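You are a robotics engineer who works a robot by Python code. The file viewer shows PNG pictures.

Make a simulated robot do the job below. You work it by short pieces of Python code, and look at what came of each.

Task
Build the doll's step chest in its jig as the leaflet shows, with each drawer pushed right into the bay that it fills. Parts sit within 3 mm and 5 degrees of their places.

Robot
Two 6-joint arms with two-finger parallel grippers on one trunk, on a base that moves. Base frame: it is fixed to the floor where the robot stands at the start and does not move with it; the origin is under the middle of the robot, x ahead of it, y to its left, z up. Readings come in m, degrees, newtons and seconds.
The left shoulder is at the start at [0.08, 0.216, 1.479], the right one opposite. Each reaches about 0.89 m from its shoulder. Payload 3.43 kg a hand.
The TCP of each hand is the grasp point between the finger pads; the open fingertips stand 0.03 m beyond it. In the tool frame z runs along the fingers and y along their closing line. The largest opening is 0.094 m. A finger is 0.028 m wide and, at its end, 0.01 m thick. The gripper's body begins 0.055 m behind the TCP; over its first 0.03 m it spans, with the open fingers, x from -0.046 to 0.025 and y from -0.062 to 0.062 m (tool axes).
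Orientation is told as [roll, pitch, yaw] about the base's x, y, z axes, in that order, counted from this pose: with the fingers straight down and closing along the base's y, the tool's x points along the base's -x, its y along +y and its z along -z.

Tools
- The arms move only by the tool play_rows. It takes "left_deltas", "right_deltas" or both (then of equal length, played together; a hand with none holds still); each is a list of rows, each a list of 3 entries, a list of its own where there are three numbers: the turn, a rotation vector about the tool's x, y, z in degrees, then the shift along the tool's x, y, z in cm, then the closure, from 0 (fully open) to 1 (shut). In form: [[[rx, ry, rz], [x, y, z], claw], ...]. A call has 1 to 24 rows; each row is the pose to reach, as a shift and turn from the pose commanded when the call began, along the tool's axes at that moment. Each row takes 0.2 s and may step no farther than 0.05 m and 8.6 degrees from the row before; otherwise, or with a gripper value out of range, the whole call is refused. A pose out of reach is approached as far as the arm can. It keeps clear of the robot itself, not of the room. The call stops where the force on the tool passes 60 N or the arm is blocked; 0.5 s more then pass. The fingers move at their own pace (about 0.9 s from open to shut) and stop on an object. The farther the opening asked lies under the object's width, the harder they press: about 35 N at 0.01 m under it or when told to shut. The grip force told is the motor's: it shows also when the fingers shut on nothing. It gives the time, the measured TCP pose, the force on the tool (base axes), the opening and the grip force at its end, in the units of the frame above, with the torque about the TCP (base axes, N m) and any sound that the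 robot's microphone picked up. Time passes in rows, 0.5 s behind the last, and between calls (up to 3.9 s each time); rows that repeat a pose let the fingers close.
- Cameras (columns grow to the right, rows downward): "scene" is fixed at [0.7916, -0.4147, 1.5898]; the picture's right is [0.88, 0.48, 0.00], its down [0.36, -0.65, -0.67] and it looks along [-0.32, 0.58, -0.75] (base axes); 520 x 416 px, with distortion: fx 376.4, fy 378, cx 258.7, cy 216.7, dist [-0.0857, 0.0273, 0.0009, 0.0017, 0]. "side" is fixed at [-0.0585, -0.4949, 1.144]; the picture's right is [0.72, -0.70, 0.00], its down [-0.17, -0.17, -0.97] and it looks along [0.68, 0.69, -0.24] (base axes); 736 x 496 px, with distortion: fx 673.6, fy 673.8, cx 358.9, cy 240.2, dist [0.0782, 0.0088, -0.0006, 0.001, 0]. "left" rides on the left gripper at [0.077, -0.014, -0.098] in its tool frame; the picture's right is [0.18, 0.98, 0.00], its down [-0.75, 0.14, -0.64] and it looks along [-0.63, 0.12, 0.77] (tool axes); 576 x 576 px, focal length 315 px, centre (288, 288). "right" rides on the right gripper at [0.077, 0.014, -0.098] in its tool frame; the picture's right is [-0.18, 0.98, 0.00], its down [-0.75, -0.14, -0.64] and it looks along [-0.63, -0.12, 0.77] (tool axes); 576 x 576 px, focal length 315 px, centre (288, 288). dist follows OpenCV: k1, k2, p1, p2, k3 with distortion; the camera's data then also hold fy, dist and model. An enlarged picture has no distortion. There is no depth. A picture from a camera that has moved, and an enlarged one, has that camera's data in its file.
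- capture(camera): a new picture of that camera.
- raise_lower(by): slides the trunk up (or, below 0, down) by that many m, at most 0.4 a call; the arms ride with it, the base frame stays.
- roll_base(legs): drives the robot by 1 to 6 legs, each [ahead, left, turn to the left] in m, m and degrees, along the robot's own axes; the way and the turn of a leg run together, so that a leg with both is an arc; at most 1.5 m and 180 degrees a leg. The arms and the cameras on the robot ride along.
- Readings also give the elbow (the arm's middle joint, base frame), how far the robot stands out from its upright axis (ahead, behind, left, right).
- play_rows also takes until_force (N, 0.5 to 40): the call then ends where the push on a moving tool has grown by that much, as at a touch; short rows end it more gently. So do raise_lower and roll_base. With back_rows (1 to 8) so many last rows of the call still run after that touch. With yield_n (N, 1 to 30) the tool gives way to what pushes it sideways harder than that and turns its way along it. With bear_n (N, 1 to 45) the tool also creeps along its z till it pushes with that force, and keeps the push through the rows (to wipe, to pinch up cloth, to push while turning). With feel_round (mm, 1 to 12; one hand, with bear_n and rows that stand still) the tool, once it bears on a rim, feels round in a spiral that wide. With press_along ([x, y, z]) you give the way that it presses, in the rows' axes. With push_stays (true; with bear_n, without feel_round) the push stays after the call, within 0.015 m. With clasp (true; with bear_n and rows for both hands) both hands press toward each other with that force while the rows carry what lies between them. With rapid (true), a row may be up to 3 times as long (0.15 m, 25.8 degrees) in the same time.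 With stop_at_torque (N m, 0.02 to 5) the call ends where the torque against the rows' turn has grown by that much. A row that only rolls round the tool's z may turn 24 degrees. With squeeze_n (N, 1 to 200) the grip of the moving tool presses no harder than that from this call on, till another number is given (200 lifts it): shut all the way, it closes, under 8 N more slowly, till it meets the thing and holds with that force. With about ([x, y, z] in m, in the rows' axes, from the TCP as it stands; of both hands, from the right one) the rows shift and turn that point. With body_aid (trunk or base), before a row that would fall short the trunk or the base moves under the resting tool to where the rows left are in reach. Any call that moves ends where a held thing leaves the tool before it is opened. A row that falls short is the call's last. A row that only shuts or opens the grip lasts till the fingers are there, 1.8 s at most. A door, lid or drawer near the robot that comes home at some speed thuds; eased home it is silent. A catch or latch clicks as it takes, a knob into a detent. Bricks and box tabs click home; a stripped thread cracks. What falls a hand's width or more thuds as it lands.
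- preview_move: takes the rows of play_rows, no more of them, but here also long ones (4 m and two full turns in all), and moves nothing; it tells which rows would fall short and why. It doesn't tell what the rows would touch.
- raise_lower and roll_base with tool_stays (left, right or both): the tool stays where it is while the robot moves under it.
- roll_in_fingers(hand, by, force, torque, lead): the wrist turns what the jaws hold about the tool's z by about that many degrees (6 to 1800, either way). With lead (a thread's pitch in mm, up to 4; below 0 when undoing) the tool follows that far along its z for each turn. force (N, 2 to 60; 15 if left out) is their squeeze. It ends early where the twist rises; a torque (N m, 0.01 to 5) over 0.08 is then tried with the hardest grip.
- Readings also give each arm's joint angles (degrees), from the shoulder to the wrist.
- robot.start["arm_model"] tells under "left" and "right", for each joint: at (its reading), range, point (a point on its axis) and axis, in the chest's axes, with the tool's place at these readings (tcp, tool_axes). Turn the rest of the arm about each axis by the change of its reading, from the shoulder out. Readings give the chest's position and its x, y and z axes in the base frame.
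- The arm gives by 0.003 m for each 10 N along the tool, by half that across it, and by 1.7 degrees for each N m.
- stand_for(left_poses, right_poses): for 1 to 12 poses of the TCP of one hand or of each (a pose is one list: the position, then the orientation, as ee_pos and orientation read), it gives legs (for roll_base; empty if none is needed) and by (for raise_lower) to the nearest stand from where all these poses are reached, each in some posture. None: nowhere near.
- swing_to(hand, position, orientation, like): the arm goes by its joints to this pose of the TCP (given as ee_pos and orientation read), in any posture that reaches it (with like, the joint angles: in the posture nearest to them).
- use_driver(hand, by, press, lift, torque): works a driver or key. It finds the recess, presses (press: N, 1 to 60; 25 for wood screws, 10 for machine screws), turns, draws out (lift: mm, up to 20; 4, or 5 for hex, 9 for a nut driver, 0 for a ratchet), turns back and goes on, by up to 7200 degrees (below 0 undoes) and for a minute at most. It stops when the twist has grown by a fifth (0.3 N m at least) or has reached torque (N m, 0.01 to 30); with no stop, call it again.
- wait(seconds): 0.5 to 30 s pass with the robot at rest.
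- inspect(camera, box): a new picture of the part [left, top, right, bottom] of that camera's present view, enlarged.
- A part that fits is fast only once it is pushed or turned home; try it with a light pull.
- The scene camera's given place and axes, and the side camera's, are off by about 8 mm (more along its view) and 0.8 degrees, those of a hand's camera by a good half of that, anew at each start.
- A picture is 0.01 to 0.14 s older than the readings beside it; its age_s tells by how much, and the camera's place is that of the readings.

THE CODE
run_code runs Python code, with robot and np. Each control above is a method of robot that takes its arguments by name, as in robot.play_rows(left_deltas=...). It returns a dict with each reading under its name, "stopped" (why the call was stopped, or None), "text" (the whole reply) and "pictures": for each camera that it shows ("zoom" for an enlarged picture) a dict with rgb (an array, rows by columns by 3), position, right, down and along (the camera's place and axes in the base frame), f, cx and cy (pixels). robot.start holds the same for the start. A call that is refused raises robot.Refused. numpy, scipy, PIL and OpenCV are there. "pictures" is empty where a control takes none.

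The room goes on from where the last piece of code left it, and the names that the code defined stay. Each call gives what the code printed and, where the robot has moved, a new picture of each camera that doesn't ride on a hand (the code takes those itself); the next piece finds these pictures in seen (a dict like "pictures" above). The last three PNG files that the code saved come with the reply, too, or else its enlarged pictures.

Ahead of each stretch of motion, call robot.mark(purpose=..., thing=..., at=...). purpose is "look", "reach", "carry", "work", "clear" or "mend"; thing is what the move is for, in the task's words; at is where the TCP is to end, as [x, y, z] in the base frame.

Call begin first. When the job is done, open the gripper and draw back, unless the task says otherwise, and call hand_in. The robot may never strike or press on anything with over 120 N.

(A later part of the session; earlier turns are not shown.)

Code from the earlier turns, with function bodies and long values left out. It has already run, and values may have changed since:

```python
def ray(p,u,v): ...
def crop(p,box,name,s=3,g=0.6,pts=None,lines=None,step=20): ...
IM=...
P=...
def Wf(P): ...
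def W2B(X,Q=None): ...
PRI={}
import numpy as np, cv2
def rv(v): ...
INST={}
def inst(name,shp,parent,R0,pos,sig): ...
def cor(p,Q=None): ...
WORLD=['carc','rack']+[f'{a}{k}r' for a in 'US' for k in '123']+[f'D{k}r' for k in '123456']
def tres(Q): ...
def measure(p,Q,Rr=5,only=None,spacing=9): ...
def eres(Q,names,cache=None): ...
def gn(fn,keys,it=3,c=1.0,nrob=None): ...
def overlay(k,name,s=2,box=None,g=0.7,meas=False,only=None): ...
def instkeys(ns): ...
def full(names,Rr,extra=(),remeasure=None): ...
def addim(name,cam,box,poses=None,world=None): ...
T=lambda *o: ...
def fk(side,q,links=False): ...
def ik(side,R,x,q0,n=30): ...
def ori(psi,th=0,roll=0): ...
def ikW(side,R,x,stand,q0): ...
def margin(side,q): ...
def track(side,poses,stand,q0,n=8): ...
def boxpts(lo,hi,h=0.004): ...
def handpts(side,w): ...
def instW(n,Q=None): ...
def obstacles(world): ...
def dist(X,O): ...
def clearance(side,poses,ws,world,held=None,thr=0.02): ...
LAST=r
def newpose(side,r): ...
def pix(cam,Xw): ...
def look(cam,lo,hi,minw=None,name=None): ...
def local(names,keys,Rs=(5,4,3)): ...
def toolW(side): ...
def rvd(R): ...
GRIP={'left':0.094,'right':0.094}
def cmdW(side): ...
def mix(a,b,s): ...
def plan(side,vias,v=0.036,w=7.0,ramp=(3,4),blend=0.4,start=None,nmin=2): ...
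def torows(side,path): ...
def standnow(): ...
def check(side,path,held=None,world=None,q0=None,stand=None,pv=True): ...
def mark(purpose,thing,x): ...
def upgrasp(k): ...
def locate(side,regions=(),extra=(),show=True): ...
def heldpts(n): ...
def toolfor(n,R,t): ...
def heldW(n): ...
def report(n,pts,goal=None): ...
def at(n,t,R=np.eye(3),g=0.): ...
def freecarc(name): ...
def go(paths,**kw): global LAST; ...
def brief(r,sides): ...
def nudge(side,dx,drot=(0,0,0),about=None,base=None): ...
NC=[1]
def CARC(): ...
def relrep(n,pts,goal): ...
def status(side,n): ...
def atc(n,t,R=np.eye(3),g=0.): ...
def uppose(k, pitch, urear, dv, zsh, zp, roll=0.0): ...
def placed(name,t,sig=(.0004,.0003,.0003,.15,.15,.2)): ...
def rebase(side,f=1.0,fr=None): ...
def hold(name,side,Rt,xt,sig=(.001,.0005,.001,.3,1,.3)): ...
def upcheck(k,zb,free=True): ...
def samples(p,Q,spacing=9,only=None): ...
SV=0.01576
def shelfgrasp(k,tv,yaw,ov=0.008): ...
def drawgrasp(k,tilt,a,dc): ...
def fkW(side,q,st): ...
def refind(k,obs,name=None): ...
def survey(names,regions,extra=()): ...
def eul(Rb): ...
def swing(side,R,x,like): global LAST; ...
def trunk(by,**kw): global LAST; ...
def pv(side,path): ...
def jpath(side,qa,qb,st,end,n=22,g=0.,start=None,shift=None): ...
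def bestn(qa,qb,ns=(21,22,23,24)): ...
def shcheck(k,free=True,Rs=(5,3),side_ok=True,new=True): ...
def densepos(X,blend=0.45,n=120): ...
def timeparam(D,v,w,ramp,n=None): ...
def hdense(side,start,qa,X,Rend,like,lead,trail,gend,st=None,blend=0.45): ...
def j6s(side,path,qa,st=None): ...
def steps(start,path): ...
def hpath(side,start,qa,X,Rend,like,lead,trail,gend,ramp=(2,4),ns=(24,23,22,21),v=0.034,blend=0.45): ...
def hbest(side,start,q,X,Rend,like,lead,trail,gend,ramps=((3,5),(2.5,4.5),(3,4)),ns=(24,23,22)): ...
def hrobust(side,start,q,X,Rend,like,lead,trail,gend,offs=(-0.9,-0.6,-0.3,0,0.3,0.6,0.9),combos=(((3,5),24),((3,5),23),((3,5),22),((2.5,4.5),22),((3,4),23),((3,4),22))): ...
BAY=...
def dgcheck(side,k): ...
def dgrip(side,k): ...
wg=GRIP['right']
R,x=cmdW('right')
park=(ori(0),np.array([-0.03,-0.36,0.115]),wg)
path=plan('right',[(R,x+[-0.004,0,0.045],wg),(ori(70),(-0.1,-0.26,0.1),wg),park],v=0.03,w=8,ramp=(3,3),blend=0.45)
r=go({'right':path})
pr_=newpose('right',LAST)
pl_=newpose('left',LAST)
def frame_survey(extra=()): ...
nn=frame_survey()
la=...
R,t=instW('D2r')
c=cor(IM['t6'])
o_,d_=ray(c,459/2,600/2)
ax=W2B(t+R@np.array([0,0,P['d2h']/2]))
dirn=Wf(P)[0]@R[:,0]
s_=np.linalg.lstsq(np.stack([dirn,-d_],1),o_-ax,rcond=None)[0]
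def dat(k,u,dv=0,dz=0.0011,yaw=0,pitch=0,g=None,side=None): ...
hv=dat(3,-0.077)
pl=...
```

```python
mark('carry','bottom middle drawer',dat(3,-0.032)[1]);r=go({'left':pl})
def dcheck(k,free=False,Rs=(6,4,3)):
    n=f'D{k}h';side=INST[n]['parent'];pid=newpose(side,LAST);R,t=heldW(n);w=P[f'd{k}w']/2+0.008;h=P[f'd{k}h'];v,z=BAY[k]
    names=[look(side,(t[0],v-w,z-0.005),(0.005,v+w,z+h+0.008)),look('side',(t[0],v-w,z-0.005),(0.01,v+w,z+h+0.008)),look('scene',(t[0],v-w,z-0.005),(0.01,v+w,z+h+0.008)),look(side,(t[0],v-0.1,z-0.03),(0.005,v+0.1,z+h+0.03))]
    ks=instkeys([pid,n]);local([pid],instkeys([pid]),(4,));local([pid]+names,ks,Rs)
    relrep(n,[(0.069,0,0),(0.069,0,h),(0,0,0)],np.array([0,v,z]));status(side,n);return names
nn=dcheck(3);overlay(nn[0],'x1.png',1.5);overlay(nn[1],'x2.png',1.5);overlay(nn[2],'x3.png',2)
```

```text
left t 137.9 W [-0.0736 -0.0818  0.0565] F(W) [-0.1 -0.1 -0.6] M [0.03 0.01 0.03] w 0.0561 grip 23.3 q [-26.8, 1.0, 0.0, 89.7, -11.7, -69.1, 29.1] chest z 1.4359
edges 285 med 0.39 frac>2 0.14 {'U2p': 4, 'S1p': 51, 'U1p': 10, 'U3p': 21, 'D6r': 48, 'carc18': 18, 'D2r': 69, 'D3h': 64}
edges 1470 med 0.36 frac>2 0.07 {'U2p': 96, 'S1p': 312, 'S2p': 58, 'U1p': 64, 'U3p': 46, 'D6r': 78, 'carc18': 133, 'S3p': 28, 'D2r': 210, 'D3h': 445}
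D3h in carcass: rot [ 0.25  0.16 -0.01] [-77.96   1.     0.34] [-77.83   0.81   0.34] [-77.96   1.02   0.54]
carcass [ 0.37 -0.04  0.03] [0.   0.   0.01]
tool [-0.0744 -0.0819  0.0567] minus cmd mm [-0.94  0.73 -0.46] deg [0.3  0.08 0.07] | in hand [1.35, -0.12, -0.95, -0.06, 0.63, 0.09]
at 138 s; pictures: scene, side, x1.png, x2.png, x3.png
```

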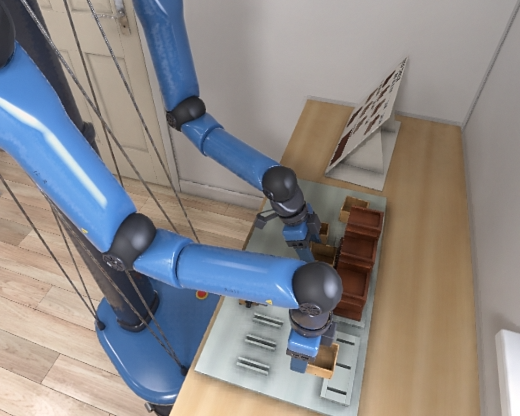

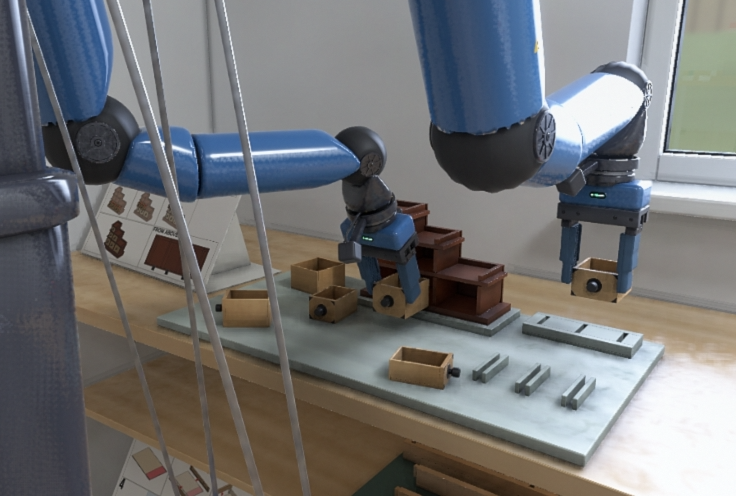

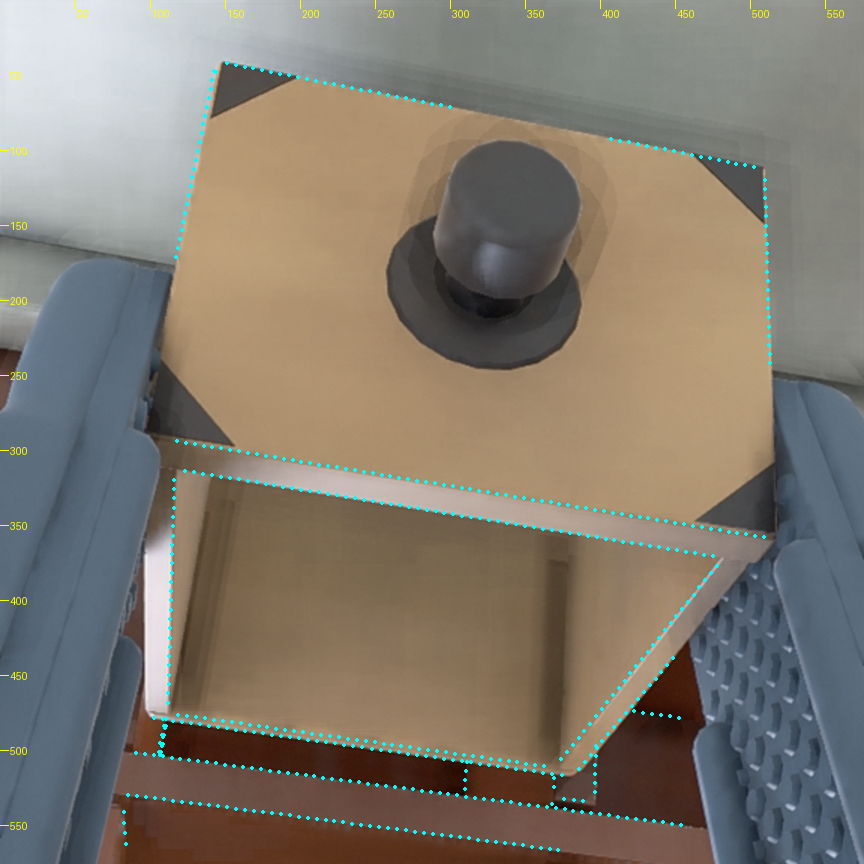

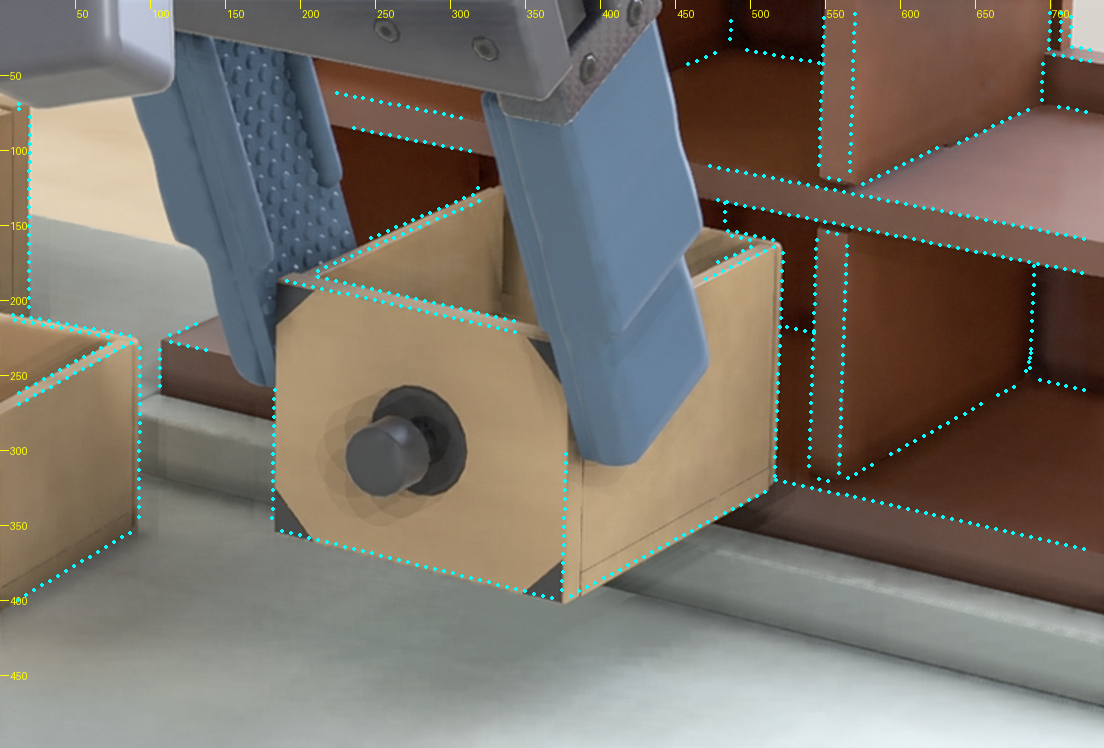

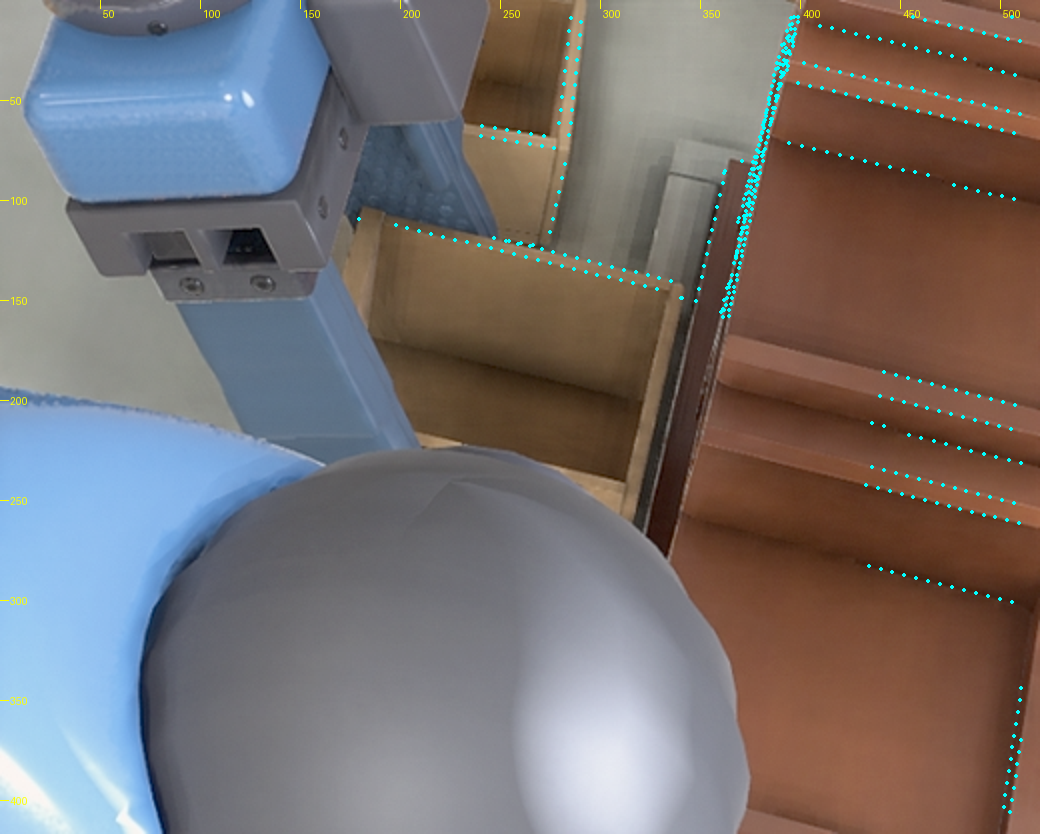

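```python
R,t=heldW('D3h');Rw,o=Wf(P)
for im,uv in ((nn[1],(379/1.5,459/1.5)),(nn[0],(512/1.5,194/1.5))):
    o_,d_=ray(cor(IM[im]),*uv);ax=W2B(t+R@np.array([0,0,P['d3h']/2]));print('knob tip a',np.linalg.lstsq(np.stack([Rw@R[:,0],-d_],1),o_-ax,rcond=None)[0][0])
rebase('left',0.7,0.6)
UD=[-0.0765,-0.0745,-0.0722,-0.070,-0.068,-0.066,-0.063,-0.059,-0.0545,-0.05,-0.0455,-0.041,-0.037,-0.034,-0.0325]
mark('work','bottom middle drawer',dat(3,-0.0325)[1])
r=go({'left':[dat(3,u,dz=0.0012 if u<-0.05 else 0.0008) for u in UD]},until_force=2.5)
nn=dcheck(3);overlay(nn[1],'x2.png',1.5)
```

```text
knob tip a -0.011732905054071954
knob tip a -0.01311920246339085
left t 141.1 W [-0.0284 -0.0832  0.0568] F(W) [ 0.4  0.5 -1. ] M [0.06 0.03 0.04] w 0.0561 grip 22.5 q [-24.0, 7.6, 0.0, 81.9, -10.4, -67.0, 26.4] chest z 1.4359
edges 274 med 0.42 frac>2 0.07 {'U2p': 2, 'S1p': 71, 'U1p': 4, 'U3p': 24, 'D6r': 25, 'carc18': 58, 'D2r': 45, 'D3h': 45}
edges 1466 med 0.36 frac>2 0.04 {'U2p': 74, 'S1p': 359, 'S2p': 75, 'U1p': 67, 'U3p': 65, 'D6r': 36, 'carc18': 361, 'S3p': 48, 'D2r': 99, 'D3h': 282}
D3h in carcass: rot [-0.25  0.24  0.01] [-33.4   -0.69   0.14] [-33.22  -0.5    0.14] [-33.4   -0.7    0.43]
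carcass [ 0.37 -0.04  0.03] [0.   0.   0.01]
tool [-0.03   -0.0832  0.0568] minus cmd mm [-0.93 -0.57 -0.22] deg [-0.19 -0.01 -0.02] | in hand [1.4, -0.07, -0.8, -0.02, 0.88, 0.04]
at 141 s; pictures: scene, side, x2.png
```

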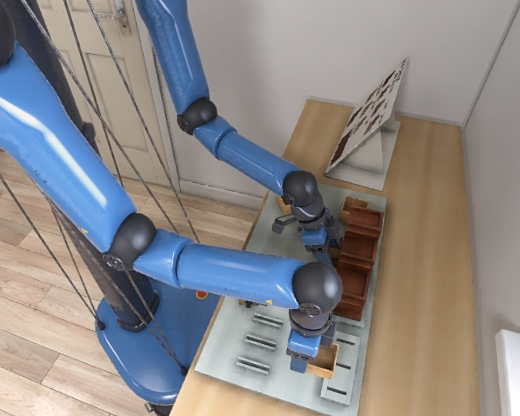

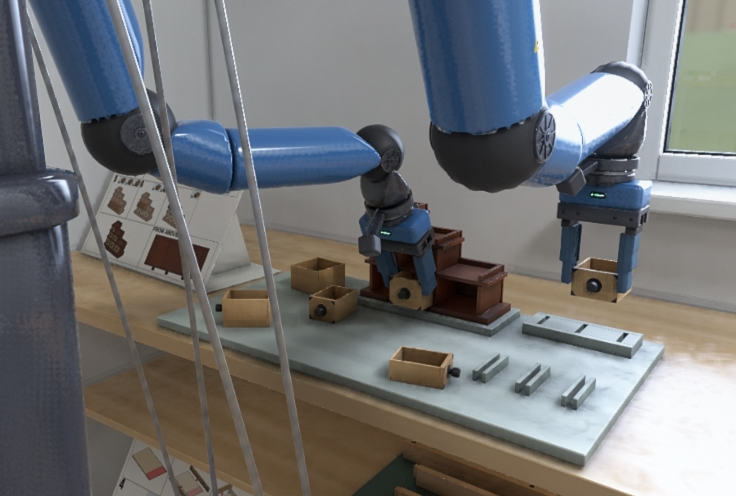

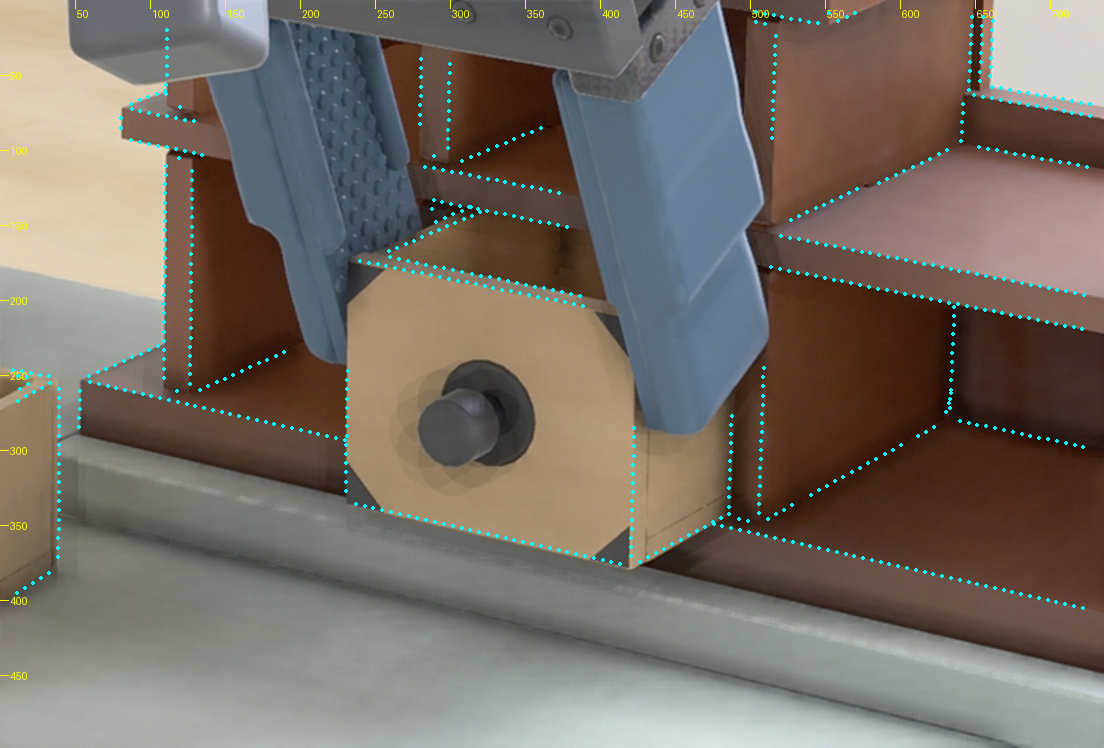

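```python
KN=0.0135
def release_and_back(k,tilt):
    n=f'D{k}h';side=INST[n]['parent'];Rd,td=heldW(n);R,x=cmdW(side);wo=P[f'd{k}w']+0.012;Rc,tc=instW(CARC())
    r=go({side:[(R,x,wo)]});assert r[side+'_width']>wo-0.004
    inst(f'D{k}p',f'D{k}','W',Rc,(td[0],tc[1]+BAY[k][0],BAY[k][1]),[.002,.0005,.0003,.2,1.0,.5]);WORLD.remove(n);WORLD.append(f'D{k}p')
    th=np.radians(tilt);fu=0.014*np.cos(th)+0.03*np.sin(th)-(0.0006 if tilt else 0);fz=(0.014*np.sin(th)-0.03*np.cos(th)+0.002) if tilt else -0.021
    xb=np.array([td[0]-KN-fu-0.005,tc[1]+BAY[k][0],BAY[k][1]+P[f'd{k}h']/2-fz]);Rb=ori(0,tilt)
    path=plan(side,[(Rb,np.array([x[0]-0.02,x[1],x[2]]),wo),(Rb,xb,wo)],v=0.016,ramp=(2,3))
    clear_u=td[0]-fu-0.003
    path=[(R_,x_,wo if x_[0]>clear_u else 0.) for R_,x_,_ in path];path.append(path[-1])
    return side,path,fu,xb,Rb
def push(k,side,fu,xb,Rb,thing,force=1.5,extra=0.002):
    Rc,tc=instW(CARC());uf=tc[0]+P['ub']-P['dL']-KN-fu;us=[];u=xb[0]
    for s_ in [0.002,0.003,0.004]+[0.0048]*20:
        if u+s_>uf-0.006: break
        u+=s_;us.append(u)
    us+=list(np.linspace(u,uf-0.002,3)[1:])+list(np.arange(uf-0.0008,uf+extra+1e-6,0.0009))
    mark('work',thing,(uf,xb[1],xb[2]));return go({side:[(Rb,np.array([u,xb[1],xb[2]]),0.) for u in us]},until_force=force)
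def dplaced(k,side,guess=None):
    n=f'D{k}p';Rc,tc=instW(CARC());v,z=BAY[k];w=P[f'd{k}w']/2+0.008;h=P[f'd{k}h']
    if guess is not None: P[n+'.x']=tc[0]+guess;PRI[n+'.x']=(P[n+'.x'],0.002)
    pid=newpose(side,LAST);u0=P[n+'.x']-0.015
    names=[look(side,(u0,v-w,z-0.005),(0.005,v+w,z+h+0.008)),look('side',(u0,v-w,z-0.005),(0.01,v+w,z+h+0.008)),look(side,(u0,v-0.1,z-0.03),(0.005,v+0.1,z+h+0.03))]
    local([pid],instkeys([pid]),(4,));local([pid]+names,instkeys([pid,n]),(6,4,3));relrep(n,[(0,0,0),(0,0,h)],np.array([0,v,z]))
    R,x=toolW(side);print('tool',x.round(4),'minus cmd',((x-cmdW(side)[1])*1000).round(2));return names
rebase('left',0.5,0.3)
side,path,fu,xb,Rb=release_and_back(3,24);print(np.array([np.r_[p[1],p[2]] for p in path]))
r=go({side:path});nn=dplaced(3,side);crop(IM[nn[1]],(0,0,736,499),'x1.png',1.5,step=0)
```

```text
left t 141.8 W [-0.0279 -0.0835  0.057 ] F(W) [-0.3 -0.8 -0.2] M [0.02 0.02 0.01] w 0.0684 grip 0.1 q [-24.0, 7.7, 0.0, 81.7, -10.5, -67.0, 26.4] chest z 1.4359
[[-0.0342 -0.0829  0.0569  0.0686]
 [-0.0454 -0.0829  0.0566  0.0686]
 [-0.057  -0.0829  0.0525  0.0686]
 [-0.0672 -0.0829  0.0466  0.    ]
 [-0.074  -0.0829  0.0426  0.    ]
 [-0.0759 -0.0829  0.0415  0.    ]
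 [-0.0759 -0.0829  0.0415  0.    ]]
left t 143.6 W [-0.0758 -0.0847  0.0403] F(W) [-0.1 -0.6 -0.7] M [-0.01  0.02  0.  ] w 0.0002 grip 27.4 q [-27.1, 1.5, 0.0, 86.4, -11.8, -66.7, 30.0] chest z 1.4359
edges 210 med 0.58 frac>2 0.21 {'U2p': 7, 'D3p': 4, 'S1p': 39, 'U3p': 12, 'D6r': 45, 'carc18': 38, 'D2r': 65}
edges 936 med 0.40 frac>2 0.04 {'U2p': 123, 'D3p': 122, 'S1p': 228, 'U3p': 36, 'D6r': 55, 'carc18': 229, 'D2r': 143}
D3p in carcass: rot [ 0.03  1.02 -0.03] [-32.89  -0.49   0.24] [-32.11  -0.51   0.23]
tool [-0.0755 -0.0838  0.041 ] minus cmd [ 0.38 -0.91 -0.52]
at 144 s; pictures: scene, side, x1.png
```

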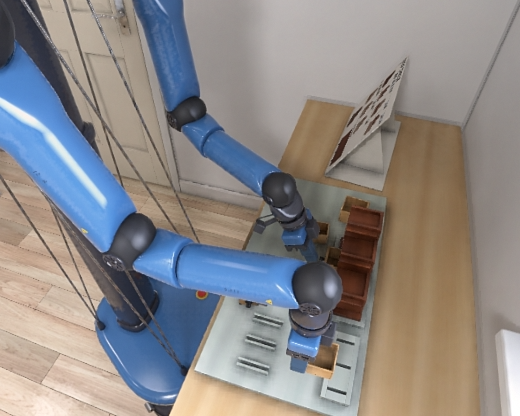

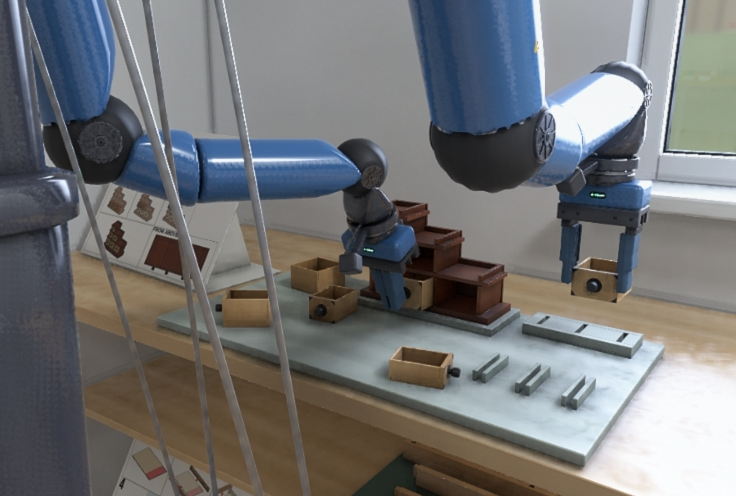

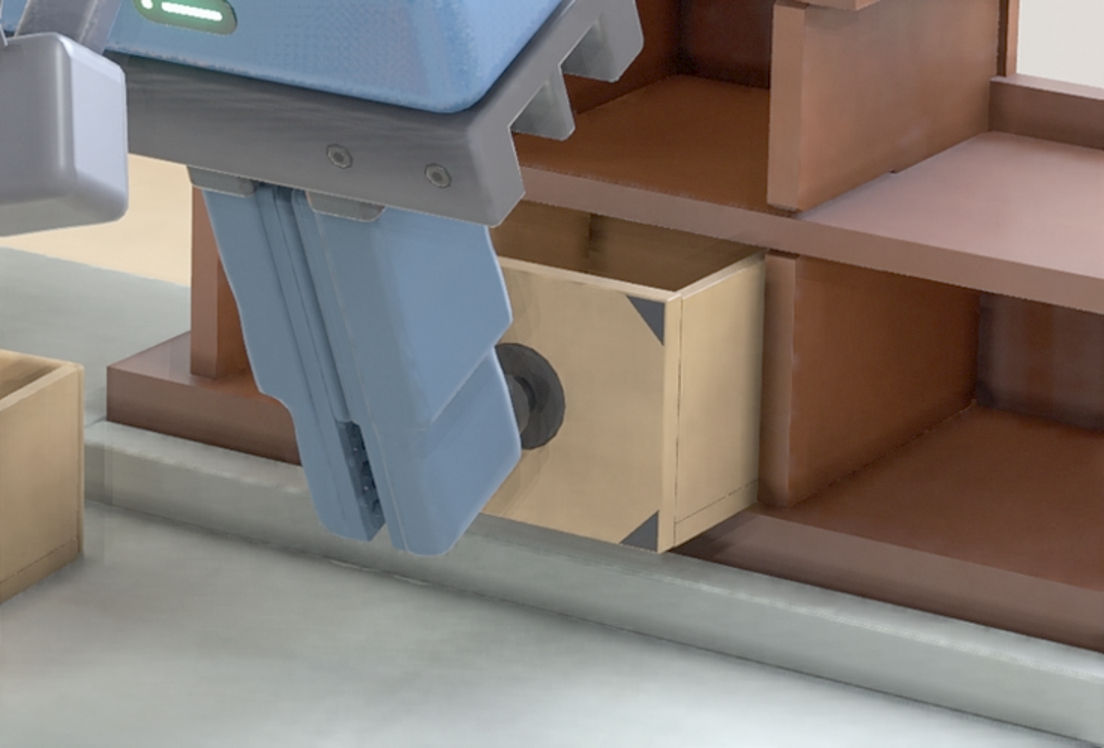

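```python
import inspect as _i
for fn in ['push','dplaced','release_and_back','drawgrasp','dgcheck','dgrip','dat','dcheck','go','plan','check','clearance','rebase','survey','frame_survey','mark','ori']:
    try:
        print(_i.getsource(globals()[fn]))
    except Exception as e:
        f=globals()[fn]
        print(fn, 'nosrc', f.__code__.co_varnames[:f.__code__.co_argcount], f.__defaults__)
print(side,fu,xb)
print(toolW('left')[1], toolW('right')[1])
print(list(INST.keys()))
print(list(WORLD.keys()) if hasattr(WORLD,'keys') else type(WORLD))
print(UD)
```

```text
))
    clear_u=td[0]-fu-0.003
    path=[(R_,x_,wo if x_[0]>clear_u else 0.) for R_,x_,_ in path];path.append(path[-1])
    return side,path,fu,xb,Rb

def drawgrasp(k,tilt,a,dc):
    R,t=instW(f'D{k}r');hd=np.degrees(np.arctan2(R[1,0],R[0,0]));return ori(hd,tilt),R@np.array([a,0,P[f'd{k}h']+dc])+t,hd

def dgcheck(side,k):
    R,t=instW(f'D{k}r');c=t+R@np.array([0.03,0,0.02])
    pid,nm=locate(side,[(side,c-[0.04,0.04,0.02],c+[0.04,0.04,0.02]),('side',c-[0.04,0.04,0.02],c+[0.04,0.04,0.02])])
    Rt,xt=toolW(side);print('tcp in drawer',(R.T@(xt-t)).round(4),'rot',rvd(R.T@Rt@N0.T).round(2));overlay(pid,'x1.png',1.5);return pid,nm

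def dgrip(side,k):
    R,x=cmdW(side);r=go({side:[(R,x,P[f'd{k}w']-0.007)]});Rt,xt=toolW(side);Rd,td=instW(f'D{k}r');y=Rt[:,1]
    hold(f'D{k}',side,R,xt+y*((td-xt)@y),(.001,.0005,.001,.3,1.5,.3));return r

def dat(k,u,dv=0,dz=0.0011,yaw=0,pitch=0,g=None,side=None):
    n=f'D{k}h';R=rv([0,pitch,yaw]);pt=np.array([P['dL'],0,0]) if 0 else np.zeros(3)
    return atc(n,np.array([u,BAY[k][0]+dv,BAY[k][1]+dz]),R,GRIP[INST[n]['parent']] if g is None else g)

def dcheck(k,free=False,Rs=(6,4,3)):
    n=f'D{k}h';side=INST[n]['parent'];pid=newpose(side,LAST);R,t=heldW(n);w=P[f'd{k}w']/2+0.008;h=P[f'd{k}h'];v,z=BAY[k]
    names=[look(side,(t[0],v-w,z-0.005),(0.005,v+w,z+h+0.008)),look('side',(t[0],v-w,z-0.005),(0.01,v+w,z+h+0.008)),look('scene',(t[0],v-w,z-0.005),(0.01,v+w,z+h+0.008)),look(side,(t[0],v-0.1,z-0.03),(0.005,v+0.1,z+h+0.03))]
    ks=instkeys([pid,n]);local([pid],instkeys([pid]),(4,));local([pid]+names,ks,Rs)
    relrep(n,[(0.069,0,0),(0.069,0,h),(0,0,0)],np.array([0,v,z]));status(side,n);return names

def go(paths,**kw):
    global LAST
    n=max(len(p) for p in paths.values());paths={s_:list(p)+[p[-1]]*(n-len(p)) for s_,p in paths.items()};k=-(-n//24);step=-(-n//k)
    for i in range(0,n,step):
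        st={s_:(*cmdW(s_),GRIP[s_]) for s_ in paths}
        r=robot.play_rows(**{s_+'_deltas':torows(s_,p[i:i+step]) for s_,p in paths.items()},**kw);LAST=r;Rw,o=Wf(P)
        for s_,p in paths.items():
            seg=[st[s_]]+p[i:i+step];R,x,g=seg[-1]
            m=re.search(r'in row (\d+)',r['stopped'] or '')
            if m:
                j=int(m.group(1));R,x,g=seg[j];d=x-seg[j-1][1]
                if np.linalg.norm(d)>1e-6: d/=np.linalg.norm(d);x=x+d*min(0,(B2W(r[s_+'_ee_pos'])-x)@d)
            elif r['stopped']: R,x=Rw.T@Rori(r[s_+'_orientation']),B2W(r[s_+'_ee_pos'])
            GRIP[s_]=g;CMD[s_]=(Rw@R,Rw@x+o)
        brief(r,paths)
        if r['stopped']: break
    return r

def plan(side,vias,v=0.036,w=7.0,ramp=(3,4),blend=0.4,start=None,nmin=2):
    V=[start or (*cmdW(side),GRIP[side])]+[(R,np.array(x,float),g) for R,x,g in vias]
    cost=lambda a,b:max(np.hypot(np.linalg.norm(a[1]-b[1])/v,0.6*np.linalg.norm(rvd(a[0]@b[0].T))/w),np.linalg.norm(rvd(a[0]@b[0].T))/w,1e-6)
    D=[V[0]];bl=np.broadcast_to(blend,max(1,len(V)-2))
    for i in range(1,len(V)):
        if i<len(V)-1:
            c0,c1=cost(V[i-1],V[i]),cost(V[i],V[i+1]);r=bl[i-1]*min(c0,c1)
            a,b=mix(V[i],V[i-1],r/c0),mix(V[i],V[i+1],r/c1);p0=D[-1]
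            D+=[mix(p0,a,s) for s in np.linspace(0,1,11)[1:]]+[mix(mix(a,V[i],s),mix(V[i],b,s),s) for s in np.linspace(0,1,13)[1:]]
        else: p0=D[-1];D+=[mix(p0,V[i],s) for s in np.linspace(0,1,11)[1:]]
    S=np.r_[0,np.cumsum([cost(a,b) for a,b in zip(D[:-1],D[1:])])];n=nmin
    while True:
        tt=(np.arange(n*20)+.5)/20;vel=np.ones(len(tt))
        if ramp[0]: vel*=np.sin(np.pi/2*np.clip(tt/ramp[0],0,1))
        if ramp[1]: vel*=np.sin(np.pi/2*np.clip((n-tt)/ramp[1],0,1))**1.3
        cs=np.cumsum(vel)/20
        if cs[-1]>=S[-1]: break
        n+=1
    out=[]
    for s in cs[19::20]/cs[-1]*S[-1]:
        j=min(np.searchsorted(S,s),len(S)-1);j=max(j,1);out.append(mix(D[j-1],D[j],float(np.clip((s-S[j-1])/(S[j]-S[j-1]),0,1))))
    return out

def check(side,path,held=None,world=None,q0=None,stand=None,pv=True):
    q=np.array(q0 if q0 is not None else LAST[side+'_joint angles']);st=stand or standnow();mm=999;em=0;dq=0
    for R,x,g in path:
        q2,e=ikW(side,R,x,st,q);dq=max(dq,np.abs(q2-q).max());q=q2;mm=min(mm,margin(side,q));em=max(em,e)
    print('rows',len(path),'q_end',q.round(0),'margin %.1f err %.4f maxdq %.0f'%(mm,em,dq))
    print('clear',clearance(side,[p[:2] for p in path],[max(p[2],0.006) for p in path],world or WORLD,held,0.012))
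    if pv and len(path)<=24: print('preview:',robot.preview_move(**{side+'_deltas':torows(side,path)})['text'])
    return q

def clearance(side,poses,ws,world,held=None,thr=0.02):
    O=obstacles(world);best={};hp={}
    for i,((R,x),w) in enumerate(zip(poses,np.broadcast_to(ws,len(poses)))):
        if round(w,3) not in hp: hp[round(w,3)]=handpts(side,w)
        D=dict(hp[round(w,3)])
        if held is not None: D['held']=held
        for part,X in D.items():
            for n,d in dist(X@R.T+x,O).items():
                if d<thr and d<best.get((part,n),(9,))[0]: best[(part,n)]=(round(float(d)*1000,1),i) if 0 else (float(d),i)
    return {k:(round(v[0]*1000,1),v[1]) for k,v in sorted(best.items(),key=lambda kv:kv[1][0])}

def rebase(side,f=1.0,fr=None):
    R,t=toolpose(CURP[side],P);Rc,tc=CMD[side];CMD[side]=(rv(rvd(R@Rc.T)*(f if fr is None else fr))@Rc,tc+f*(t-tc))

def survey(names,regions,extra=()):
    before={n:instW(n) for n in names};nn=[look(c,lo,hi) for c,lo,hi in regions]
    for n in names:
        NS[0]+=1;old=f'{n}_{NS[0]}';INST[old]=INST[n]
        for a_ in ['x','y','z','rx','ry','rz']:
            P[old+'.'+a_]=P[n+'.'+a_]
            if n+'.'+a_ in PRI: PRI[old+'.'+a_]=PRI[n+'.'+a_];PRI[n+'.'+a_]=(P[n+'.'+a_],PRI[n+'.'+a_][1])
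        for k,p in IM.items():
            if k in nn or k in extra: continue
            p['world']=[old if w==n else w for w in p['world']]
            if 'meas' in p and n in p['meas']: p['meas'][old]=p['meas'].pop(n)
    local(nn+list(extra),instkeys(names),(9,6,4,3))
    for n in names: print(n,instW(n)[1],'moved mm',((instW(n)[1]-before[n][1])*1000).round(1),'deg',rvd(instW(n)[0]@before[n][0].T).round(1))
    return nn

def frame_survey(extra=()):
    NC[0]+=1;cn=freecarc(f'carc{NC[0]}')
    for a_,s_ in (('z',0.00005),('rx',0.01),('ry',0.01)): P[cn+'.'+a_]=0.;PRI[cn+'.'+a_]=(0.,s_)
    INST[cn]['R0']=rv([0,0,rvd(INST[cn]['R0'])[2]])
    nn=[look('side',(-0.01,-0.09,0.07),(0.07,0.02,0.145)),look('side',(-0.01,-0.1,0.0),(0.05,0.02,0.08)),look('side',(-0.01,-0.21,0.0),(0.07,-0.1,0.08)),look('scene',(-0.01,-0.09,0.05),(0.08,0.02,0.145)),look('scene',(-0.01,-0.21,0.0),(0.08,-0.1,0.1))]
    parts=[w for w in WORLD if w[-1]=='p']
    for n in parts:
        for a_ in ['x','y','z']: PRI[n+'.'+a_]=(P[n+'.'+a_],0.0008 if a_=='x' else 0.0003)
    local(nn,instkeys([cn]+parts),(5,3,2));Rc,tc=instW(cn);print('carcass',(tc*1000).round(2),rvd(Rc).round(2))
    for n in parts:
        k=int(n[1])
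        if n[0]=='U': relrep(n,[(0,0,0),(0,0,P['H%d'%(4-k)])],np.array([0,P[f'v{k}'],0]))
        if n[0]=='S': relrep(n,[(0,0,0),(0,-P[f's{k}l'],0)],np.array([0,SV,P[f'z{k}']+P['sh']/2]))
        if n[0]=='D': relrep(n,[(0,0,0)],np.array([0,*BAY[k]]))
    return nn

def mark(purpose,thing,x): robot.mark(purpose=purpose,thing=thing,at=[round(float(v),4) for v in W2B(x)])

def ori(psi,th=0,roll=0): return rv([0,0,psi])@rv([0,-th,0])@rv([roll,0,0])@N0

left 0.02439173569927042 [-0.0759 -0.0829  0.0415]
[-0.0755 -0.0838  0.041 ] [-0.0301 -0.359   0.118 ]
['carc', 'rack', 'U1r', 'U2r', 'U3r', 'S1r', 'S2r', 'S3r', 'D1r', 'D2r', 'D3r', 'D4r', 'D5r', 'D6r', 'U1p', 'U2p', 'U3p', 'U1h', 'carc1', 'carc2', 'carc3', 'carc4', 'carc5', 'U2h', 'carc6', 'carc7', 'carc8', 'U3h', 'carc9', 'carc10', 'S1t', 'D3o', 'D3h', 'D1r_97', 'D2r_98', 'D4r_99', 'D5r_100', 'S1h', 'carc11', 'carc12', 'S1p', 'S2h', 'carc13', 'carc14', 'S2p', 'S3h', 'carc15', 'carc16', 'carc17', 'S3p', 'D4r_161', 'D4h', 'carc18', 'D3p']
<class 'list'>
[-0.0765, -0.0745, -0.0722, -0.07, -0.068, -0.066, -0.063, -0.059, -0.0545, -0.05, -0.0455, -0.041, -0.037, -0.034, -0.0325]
at 144 s; pictures: none, as the robot has not moved
```

```python
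r=push(3,side,fu,xb,Rb,'bottom middle drawer')
print(r['text'][:900])
nm=dplaced(3,'left',guess=0.0009)
overlay(nm[0],'x1.png',1.5);overlay(nm[1],'x2.png',1.5)
```

```text
left t 146.5 W [-0.0382 -0.0837  0.0408] F(W) [-0.8  0.1  0.4] M [ 0.    0.02 -0.02] w 0.0002 grip 27.3 q [-24.5, 7.0, 0.0, 79.8, -10.8, -65.1, 27.4] chest z 1.4359
NOTE ["stopped in row 12 (left hand): the force on the tool changed by as much as was asked; the commanded pose now lies on the row's line, as far along as the tool got"]
clock: 146.5
left_ee_pos: [0.6647, 0.1498, 0.8391]
left_orientation: [0.0, -24.1, 10.6]
left_ft_force: [-0.8, 0.0, 0.4]
left_moment: [0.0, 0.02, -0.02]
left_width: 0.0002
left_finger_force: 27.3
left_joint angles: [-24.5, 7.0, 0.0, 79.8, -10.8, -65.1, 27.4]
left_elbow: [0.277, 0.211, 1.0793]
right_ee_pos: [0.7231, -0.1211, 0.9147]
right_orientation: [-0.1, 0.2, 10.7]
right_ft_force: [-0.1, 0.7, -0.7]
right_moment: [-0.02, -0.02, 0.03]
right_width: 0.0564
right_finger_force: 23.2
right_joint angles: [1.1, 15.8, 0.0, 85.0, -0.1, -100.9, -1.4]
right_elbow: [0.4078, -0.1718, 1.095]
left joints allow a turn about the tool's z of: [200.0, -140.0]
trunk travel left (down, up): [-0.767, 0.073]
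robot x, y, heading: [0.1583, 0.0022, 10.1]
stands out: [0.579, 0.379, 0.322, 0.329]
chest position: [0.1587, 0.0044, 1.4359]
chest axes: [[0.9836, 0.1804, -0.0002], [-0.1804, 0.9836, 0.0], [0.0002, 0.0, 1
edges 265 med 0.37 frac>2 0.09 {'U2p': 22, 'D3p': 10, 'S1p': 70, 'U3p': 22, 'D6r': 32, 'carc18': 64, 'D2r': 45}
edges 1078 med 0.35 frac>2 0.03 {'U2p': 182, 'D3p': 102, 'S1p': 277, 'S2p': 11, 'U3p': 53, 'D6r': 33, 'carc18': 344, 'D2r': 76}
D3p in carcass: rot [-0.05  1.48 -0.05] [0.47 0.01 0.32] [1.6  0.05 0.31]
tool [-0.0388 -0.0828  0.0407] minus cmd [-0.52  0.03 -0.77]
at 146 s; pictures: scene, side, x1.png, x2.png
```

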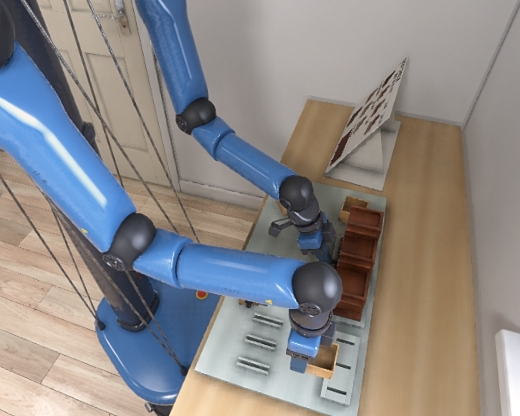

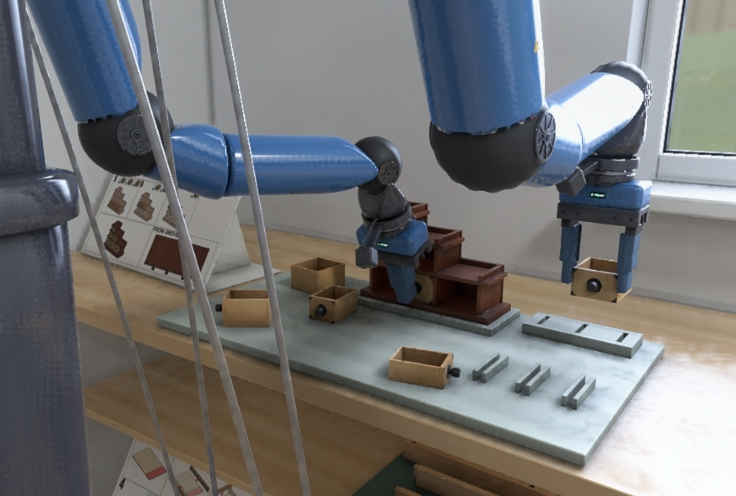

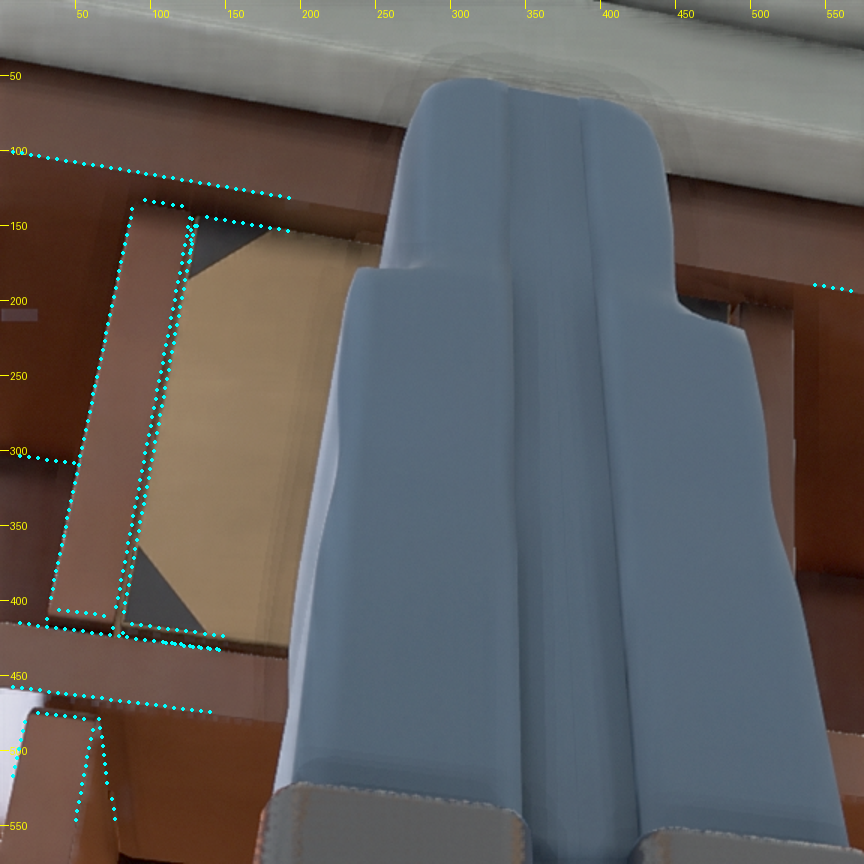

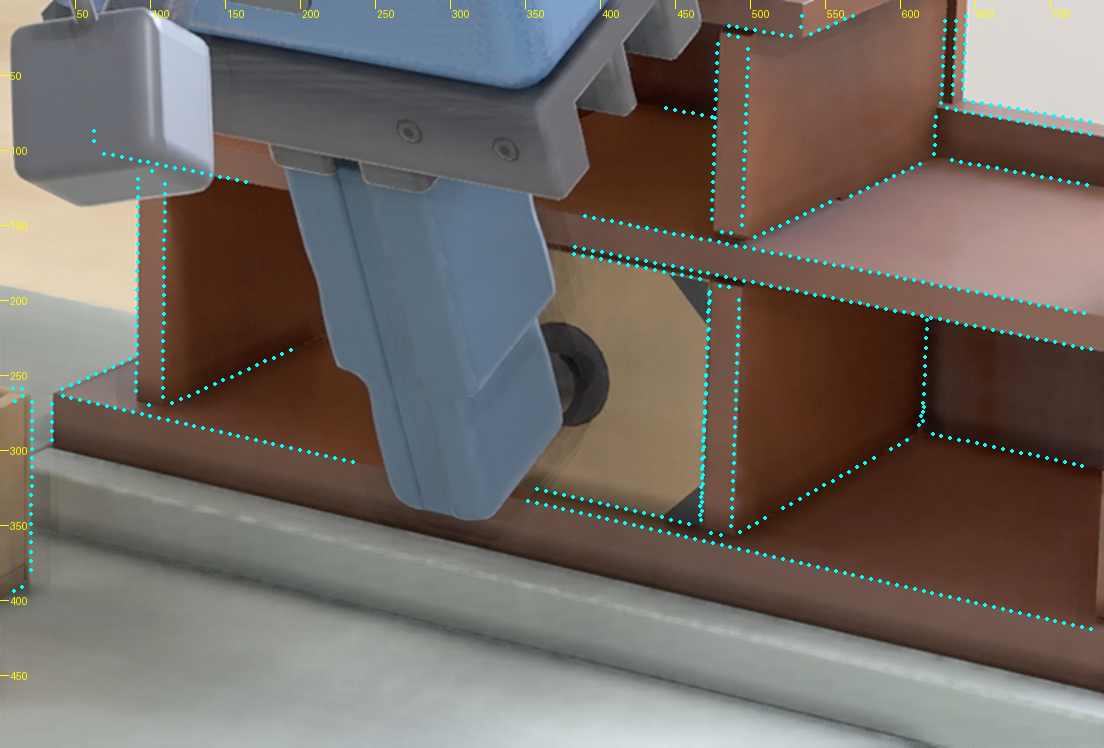

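```python
def box(n,m=0.012):
    R,t=instW(n);k=int(n[1]);w=P[f'd{k}w']/2;h=P[f'd{k}h']
    X=np.array([[a,b,c] for a in(-0.014,P['dL']) for b in(-w,w) for c in(0,h)])@R.T+t
    return X.min(0)-m*np.array([1,1,.3]),X.max(0)+m*np.array([1,1,.3])
nn=survey(['D6r','D1r','D2r'],[('side',*box('D6r')),('scene',*box('D6r')),('side',*box('D1r')),('side',*box('D2r')),('left',*box('D2r'))])
overlay(nn[0],'x1.png',1.0);overlay(nn[1],'x2.png',1.0)
Rg,xg,hd=drawgrasp(6,0,0.006,0.010);print(xg,hd)
R0,x0=cmdW('left');wo=P['d6w']+0.016
path=plan('left',[(ori(0,24),x0+[-0.022,0,0.004],0.),(ori(25,16),np.array([-0.085,-0.055,0.115]),0.03),(ori(100,4),np.array([-0.055,0.085,0.135]),wo),(ori(hd,0),xg+[0,0,0.065],wo),(Rg,xg,wo)],v=0.036,w=8.0,ramp=(2,4))
q=check('left',path,pv=False)
print(robot.preview_move(left_deltas=torows('left',path[::2]+[path[-1]]))['text'])
```

```text
edges 1318 med 0.39 frac>2 0.08 {'S1p': 25, 'S2p': 46, 'U1p': 75, 'D6r': 300, 'carc18': 265, 'D1r': 168, 'S3p': 102, 'D2r': 337}
D6r [ 0.0498  0.1226 -0.0217] moved mm [ 1.   1.7 -0. ] deg [0.  0.  2.1]
D1r [-0.1982  0.1327 -0.0217] moved mm [-0.6  0.1 -0. ] deg [0.  0.  0.1]
D2r [-0.1109  0.0168 -0.0218] moved mm [-0.2  0.3  0. ] deg [ 0.   0.  -0.1]
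[0.0438 0.123  0.0316] 175.96252722139943
rows 27 q_end [  5.  34.   0.  41.   0. -75. 171.] margin 0.6 err 0.0000 maxdq 8
clear {('fing', 'D6r'): (8.0, 25), ('fing', 'D3p'): (9.2, 0)}
every row is in reach
at 146 s; pictures: scene, side, x1.png, x2.png
```

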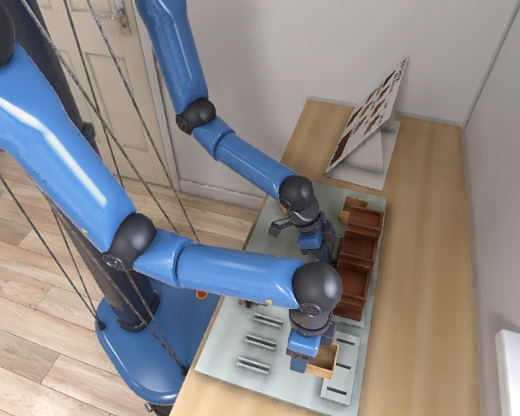

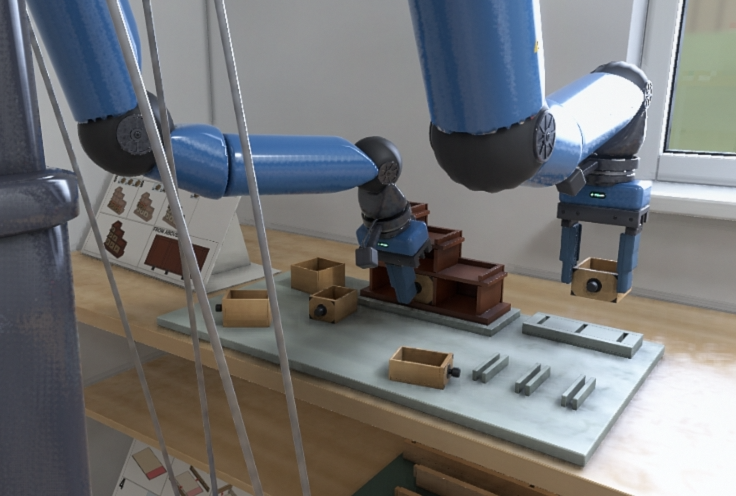

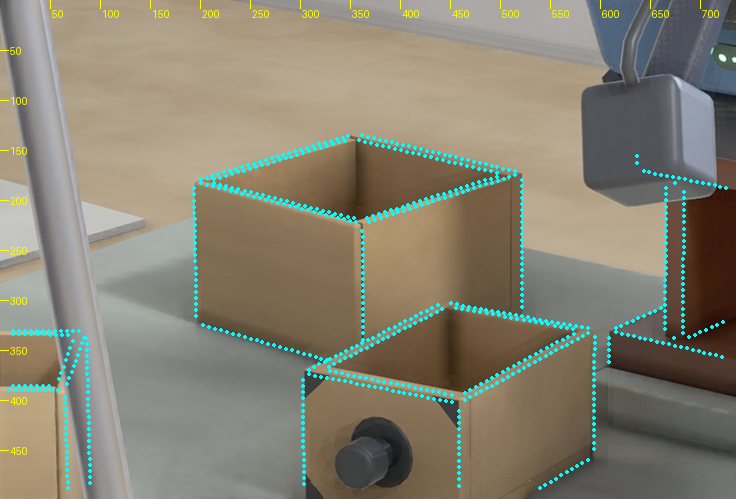

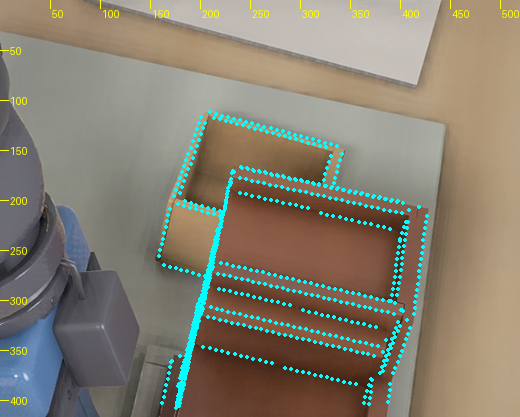

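```python
hd=173.5;Rg=ori(hd,0);xg=xg+[0,-0.0005,0]
path=plan('left',[(ori(0,24),x0+[-0.022,0,0.004],0.),(ori(25,16),np.array([-0.085,-0.055,0.115]),0.03),(ori(100,4),np.array([-0.055,0.085,0.135]),wo),(ori(hd,0),xg+[0,0,0.065],wo),(Rg,xg,wo)],v=0.036,w=8.0,ramp=(2,4))
q=check('left',path,pv=False)
mark('reach','bottom right drawer',xg)
r=go({'left':path})
pid,nm=dgcheck('left',6)
Rt,xt=toolW('left');print(instW('D6r')[1],rvd(instW('D6r')[0]))
```

```text
rows 27 q_end [  5.  34.   0.  41.   0. -75. 169.] margin 3.0 err 0.0000 maxdq 8
clear {('fing', 'D6r'): (7.3, 25), ('fing', 'D3p'): (9.1, 0)}
left t 149.8 W [-0.0512  0.0728  0.1287] F(W) [-0.7  0.7  0.1] M [-0.   -0.02  0.  ] w 0.0762 grip 0.1 q [-3.6, 12.1, 0.0, 92.3, -5.2, -104.0, 100.0] chest z 1.4359
left t 152.8 W [0.0438 0.1231 0.0306] F(W) [-0.3 -0.5  0.1] M [ 0.01 -0.01 -0.02] w 0.0818 grip 0.0 q [4.5, 33.4, 0.0, 41.3, -0.1, -74.6, 168.9] chest z 1.4359
edges 117 med 0.72 frac>2 0.21 {'S1p': 9, 'D2r': 2, 'D6r': 73, 'carc18': 33}
edges 590 med 0.51 frac>2 0.12 {'S1p': 31, 'S2p': 8, 'D6r': 291, 'carc18': 114, 'D1r': 23, 'D2r': 123}
tool [0.0449 0.1221 0.0316] minus cmd mm [ 1.1  -0.45  0.02] deg [ 0.06 -0.19 -0.23] | vision-reading [0.79, -0.97, 0.38, -0.04, -0.0, 0.02]
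tcp in drawer [0.0048 0.0009 0.0533] rot [-0.08  0.18 -2.69]
[ 0.0498  0.1226 -0.0217] [  0.       0.     175.9625]
at 153 s; pictures: scene, side, x1.png
```

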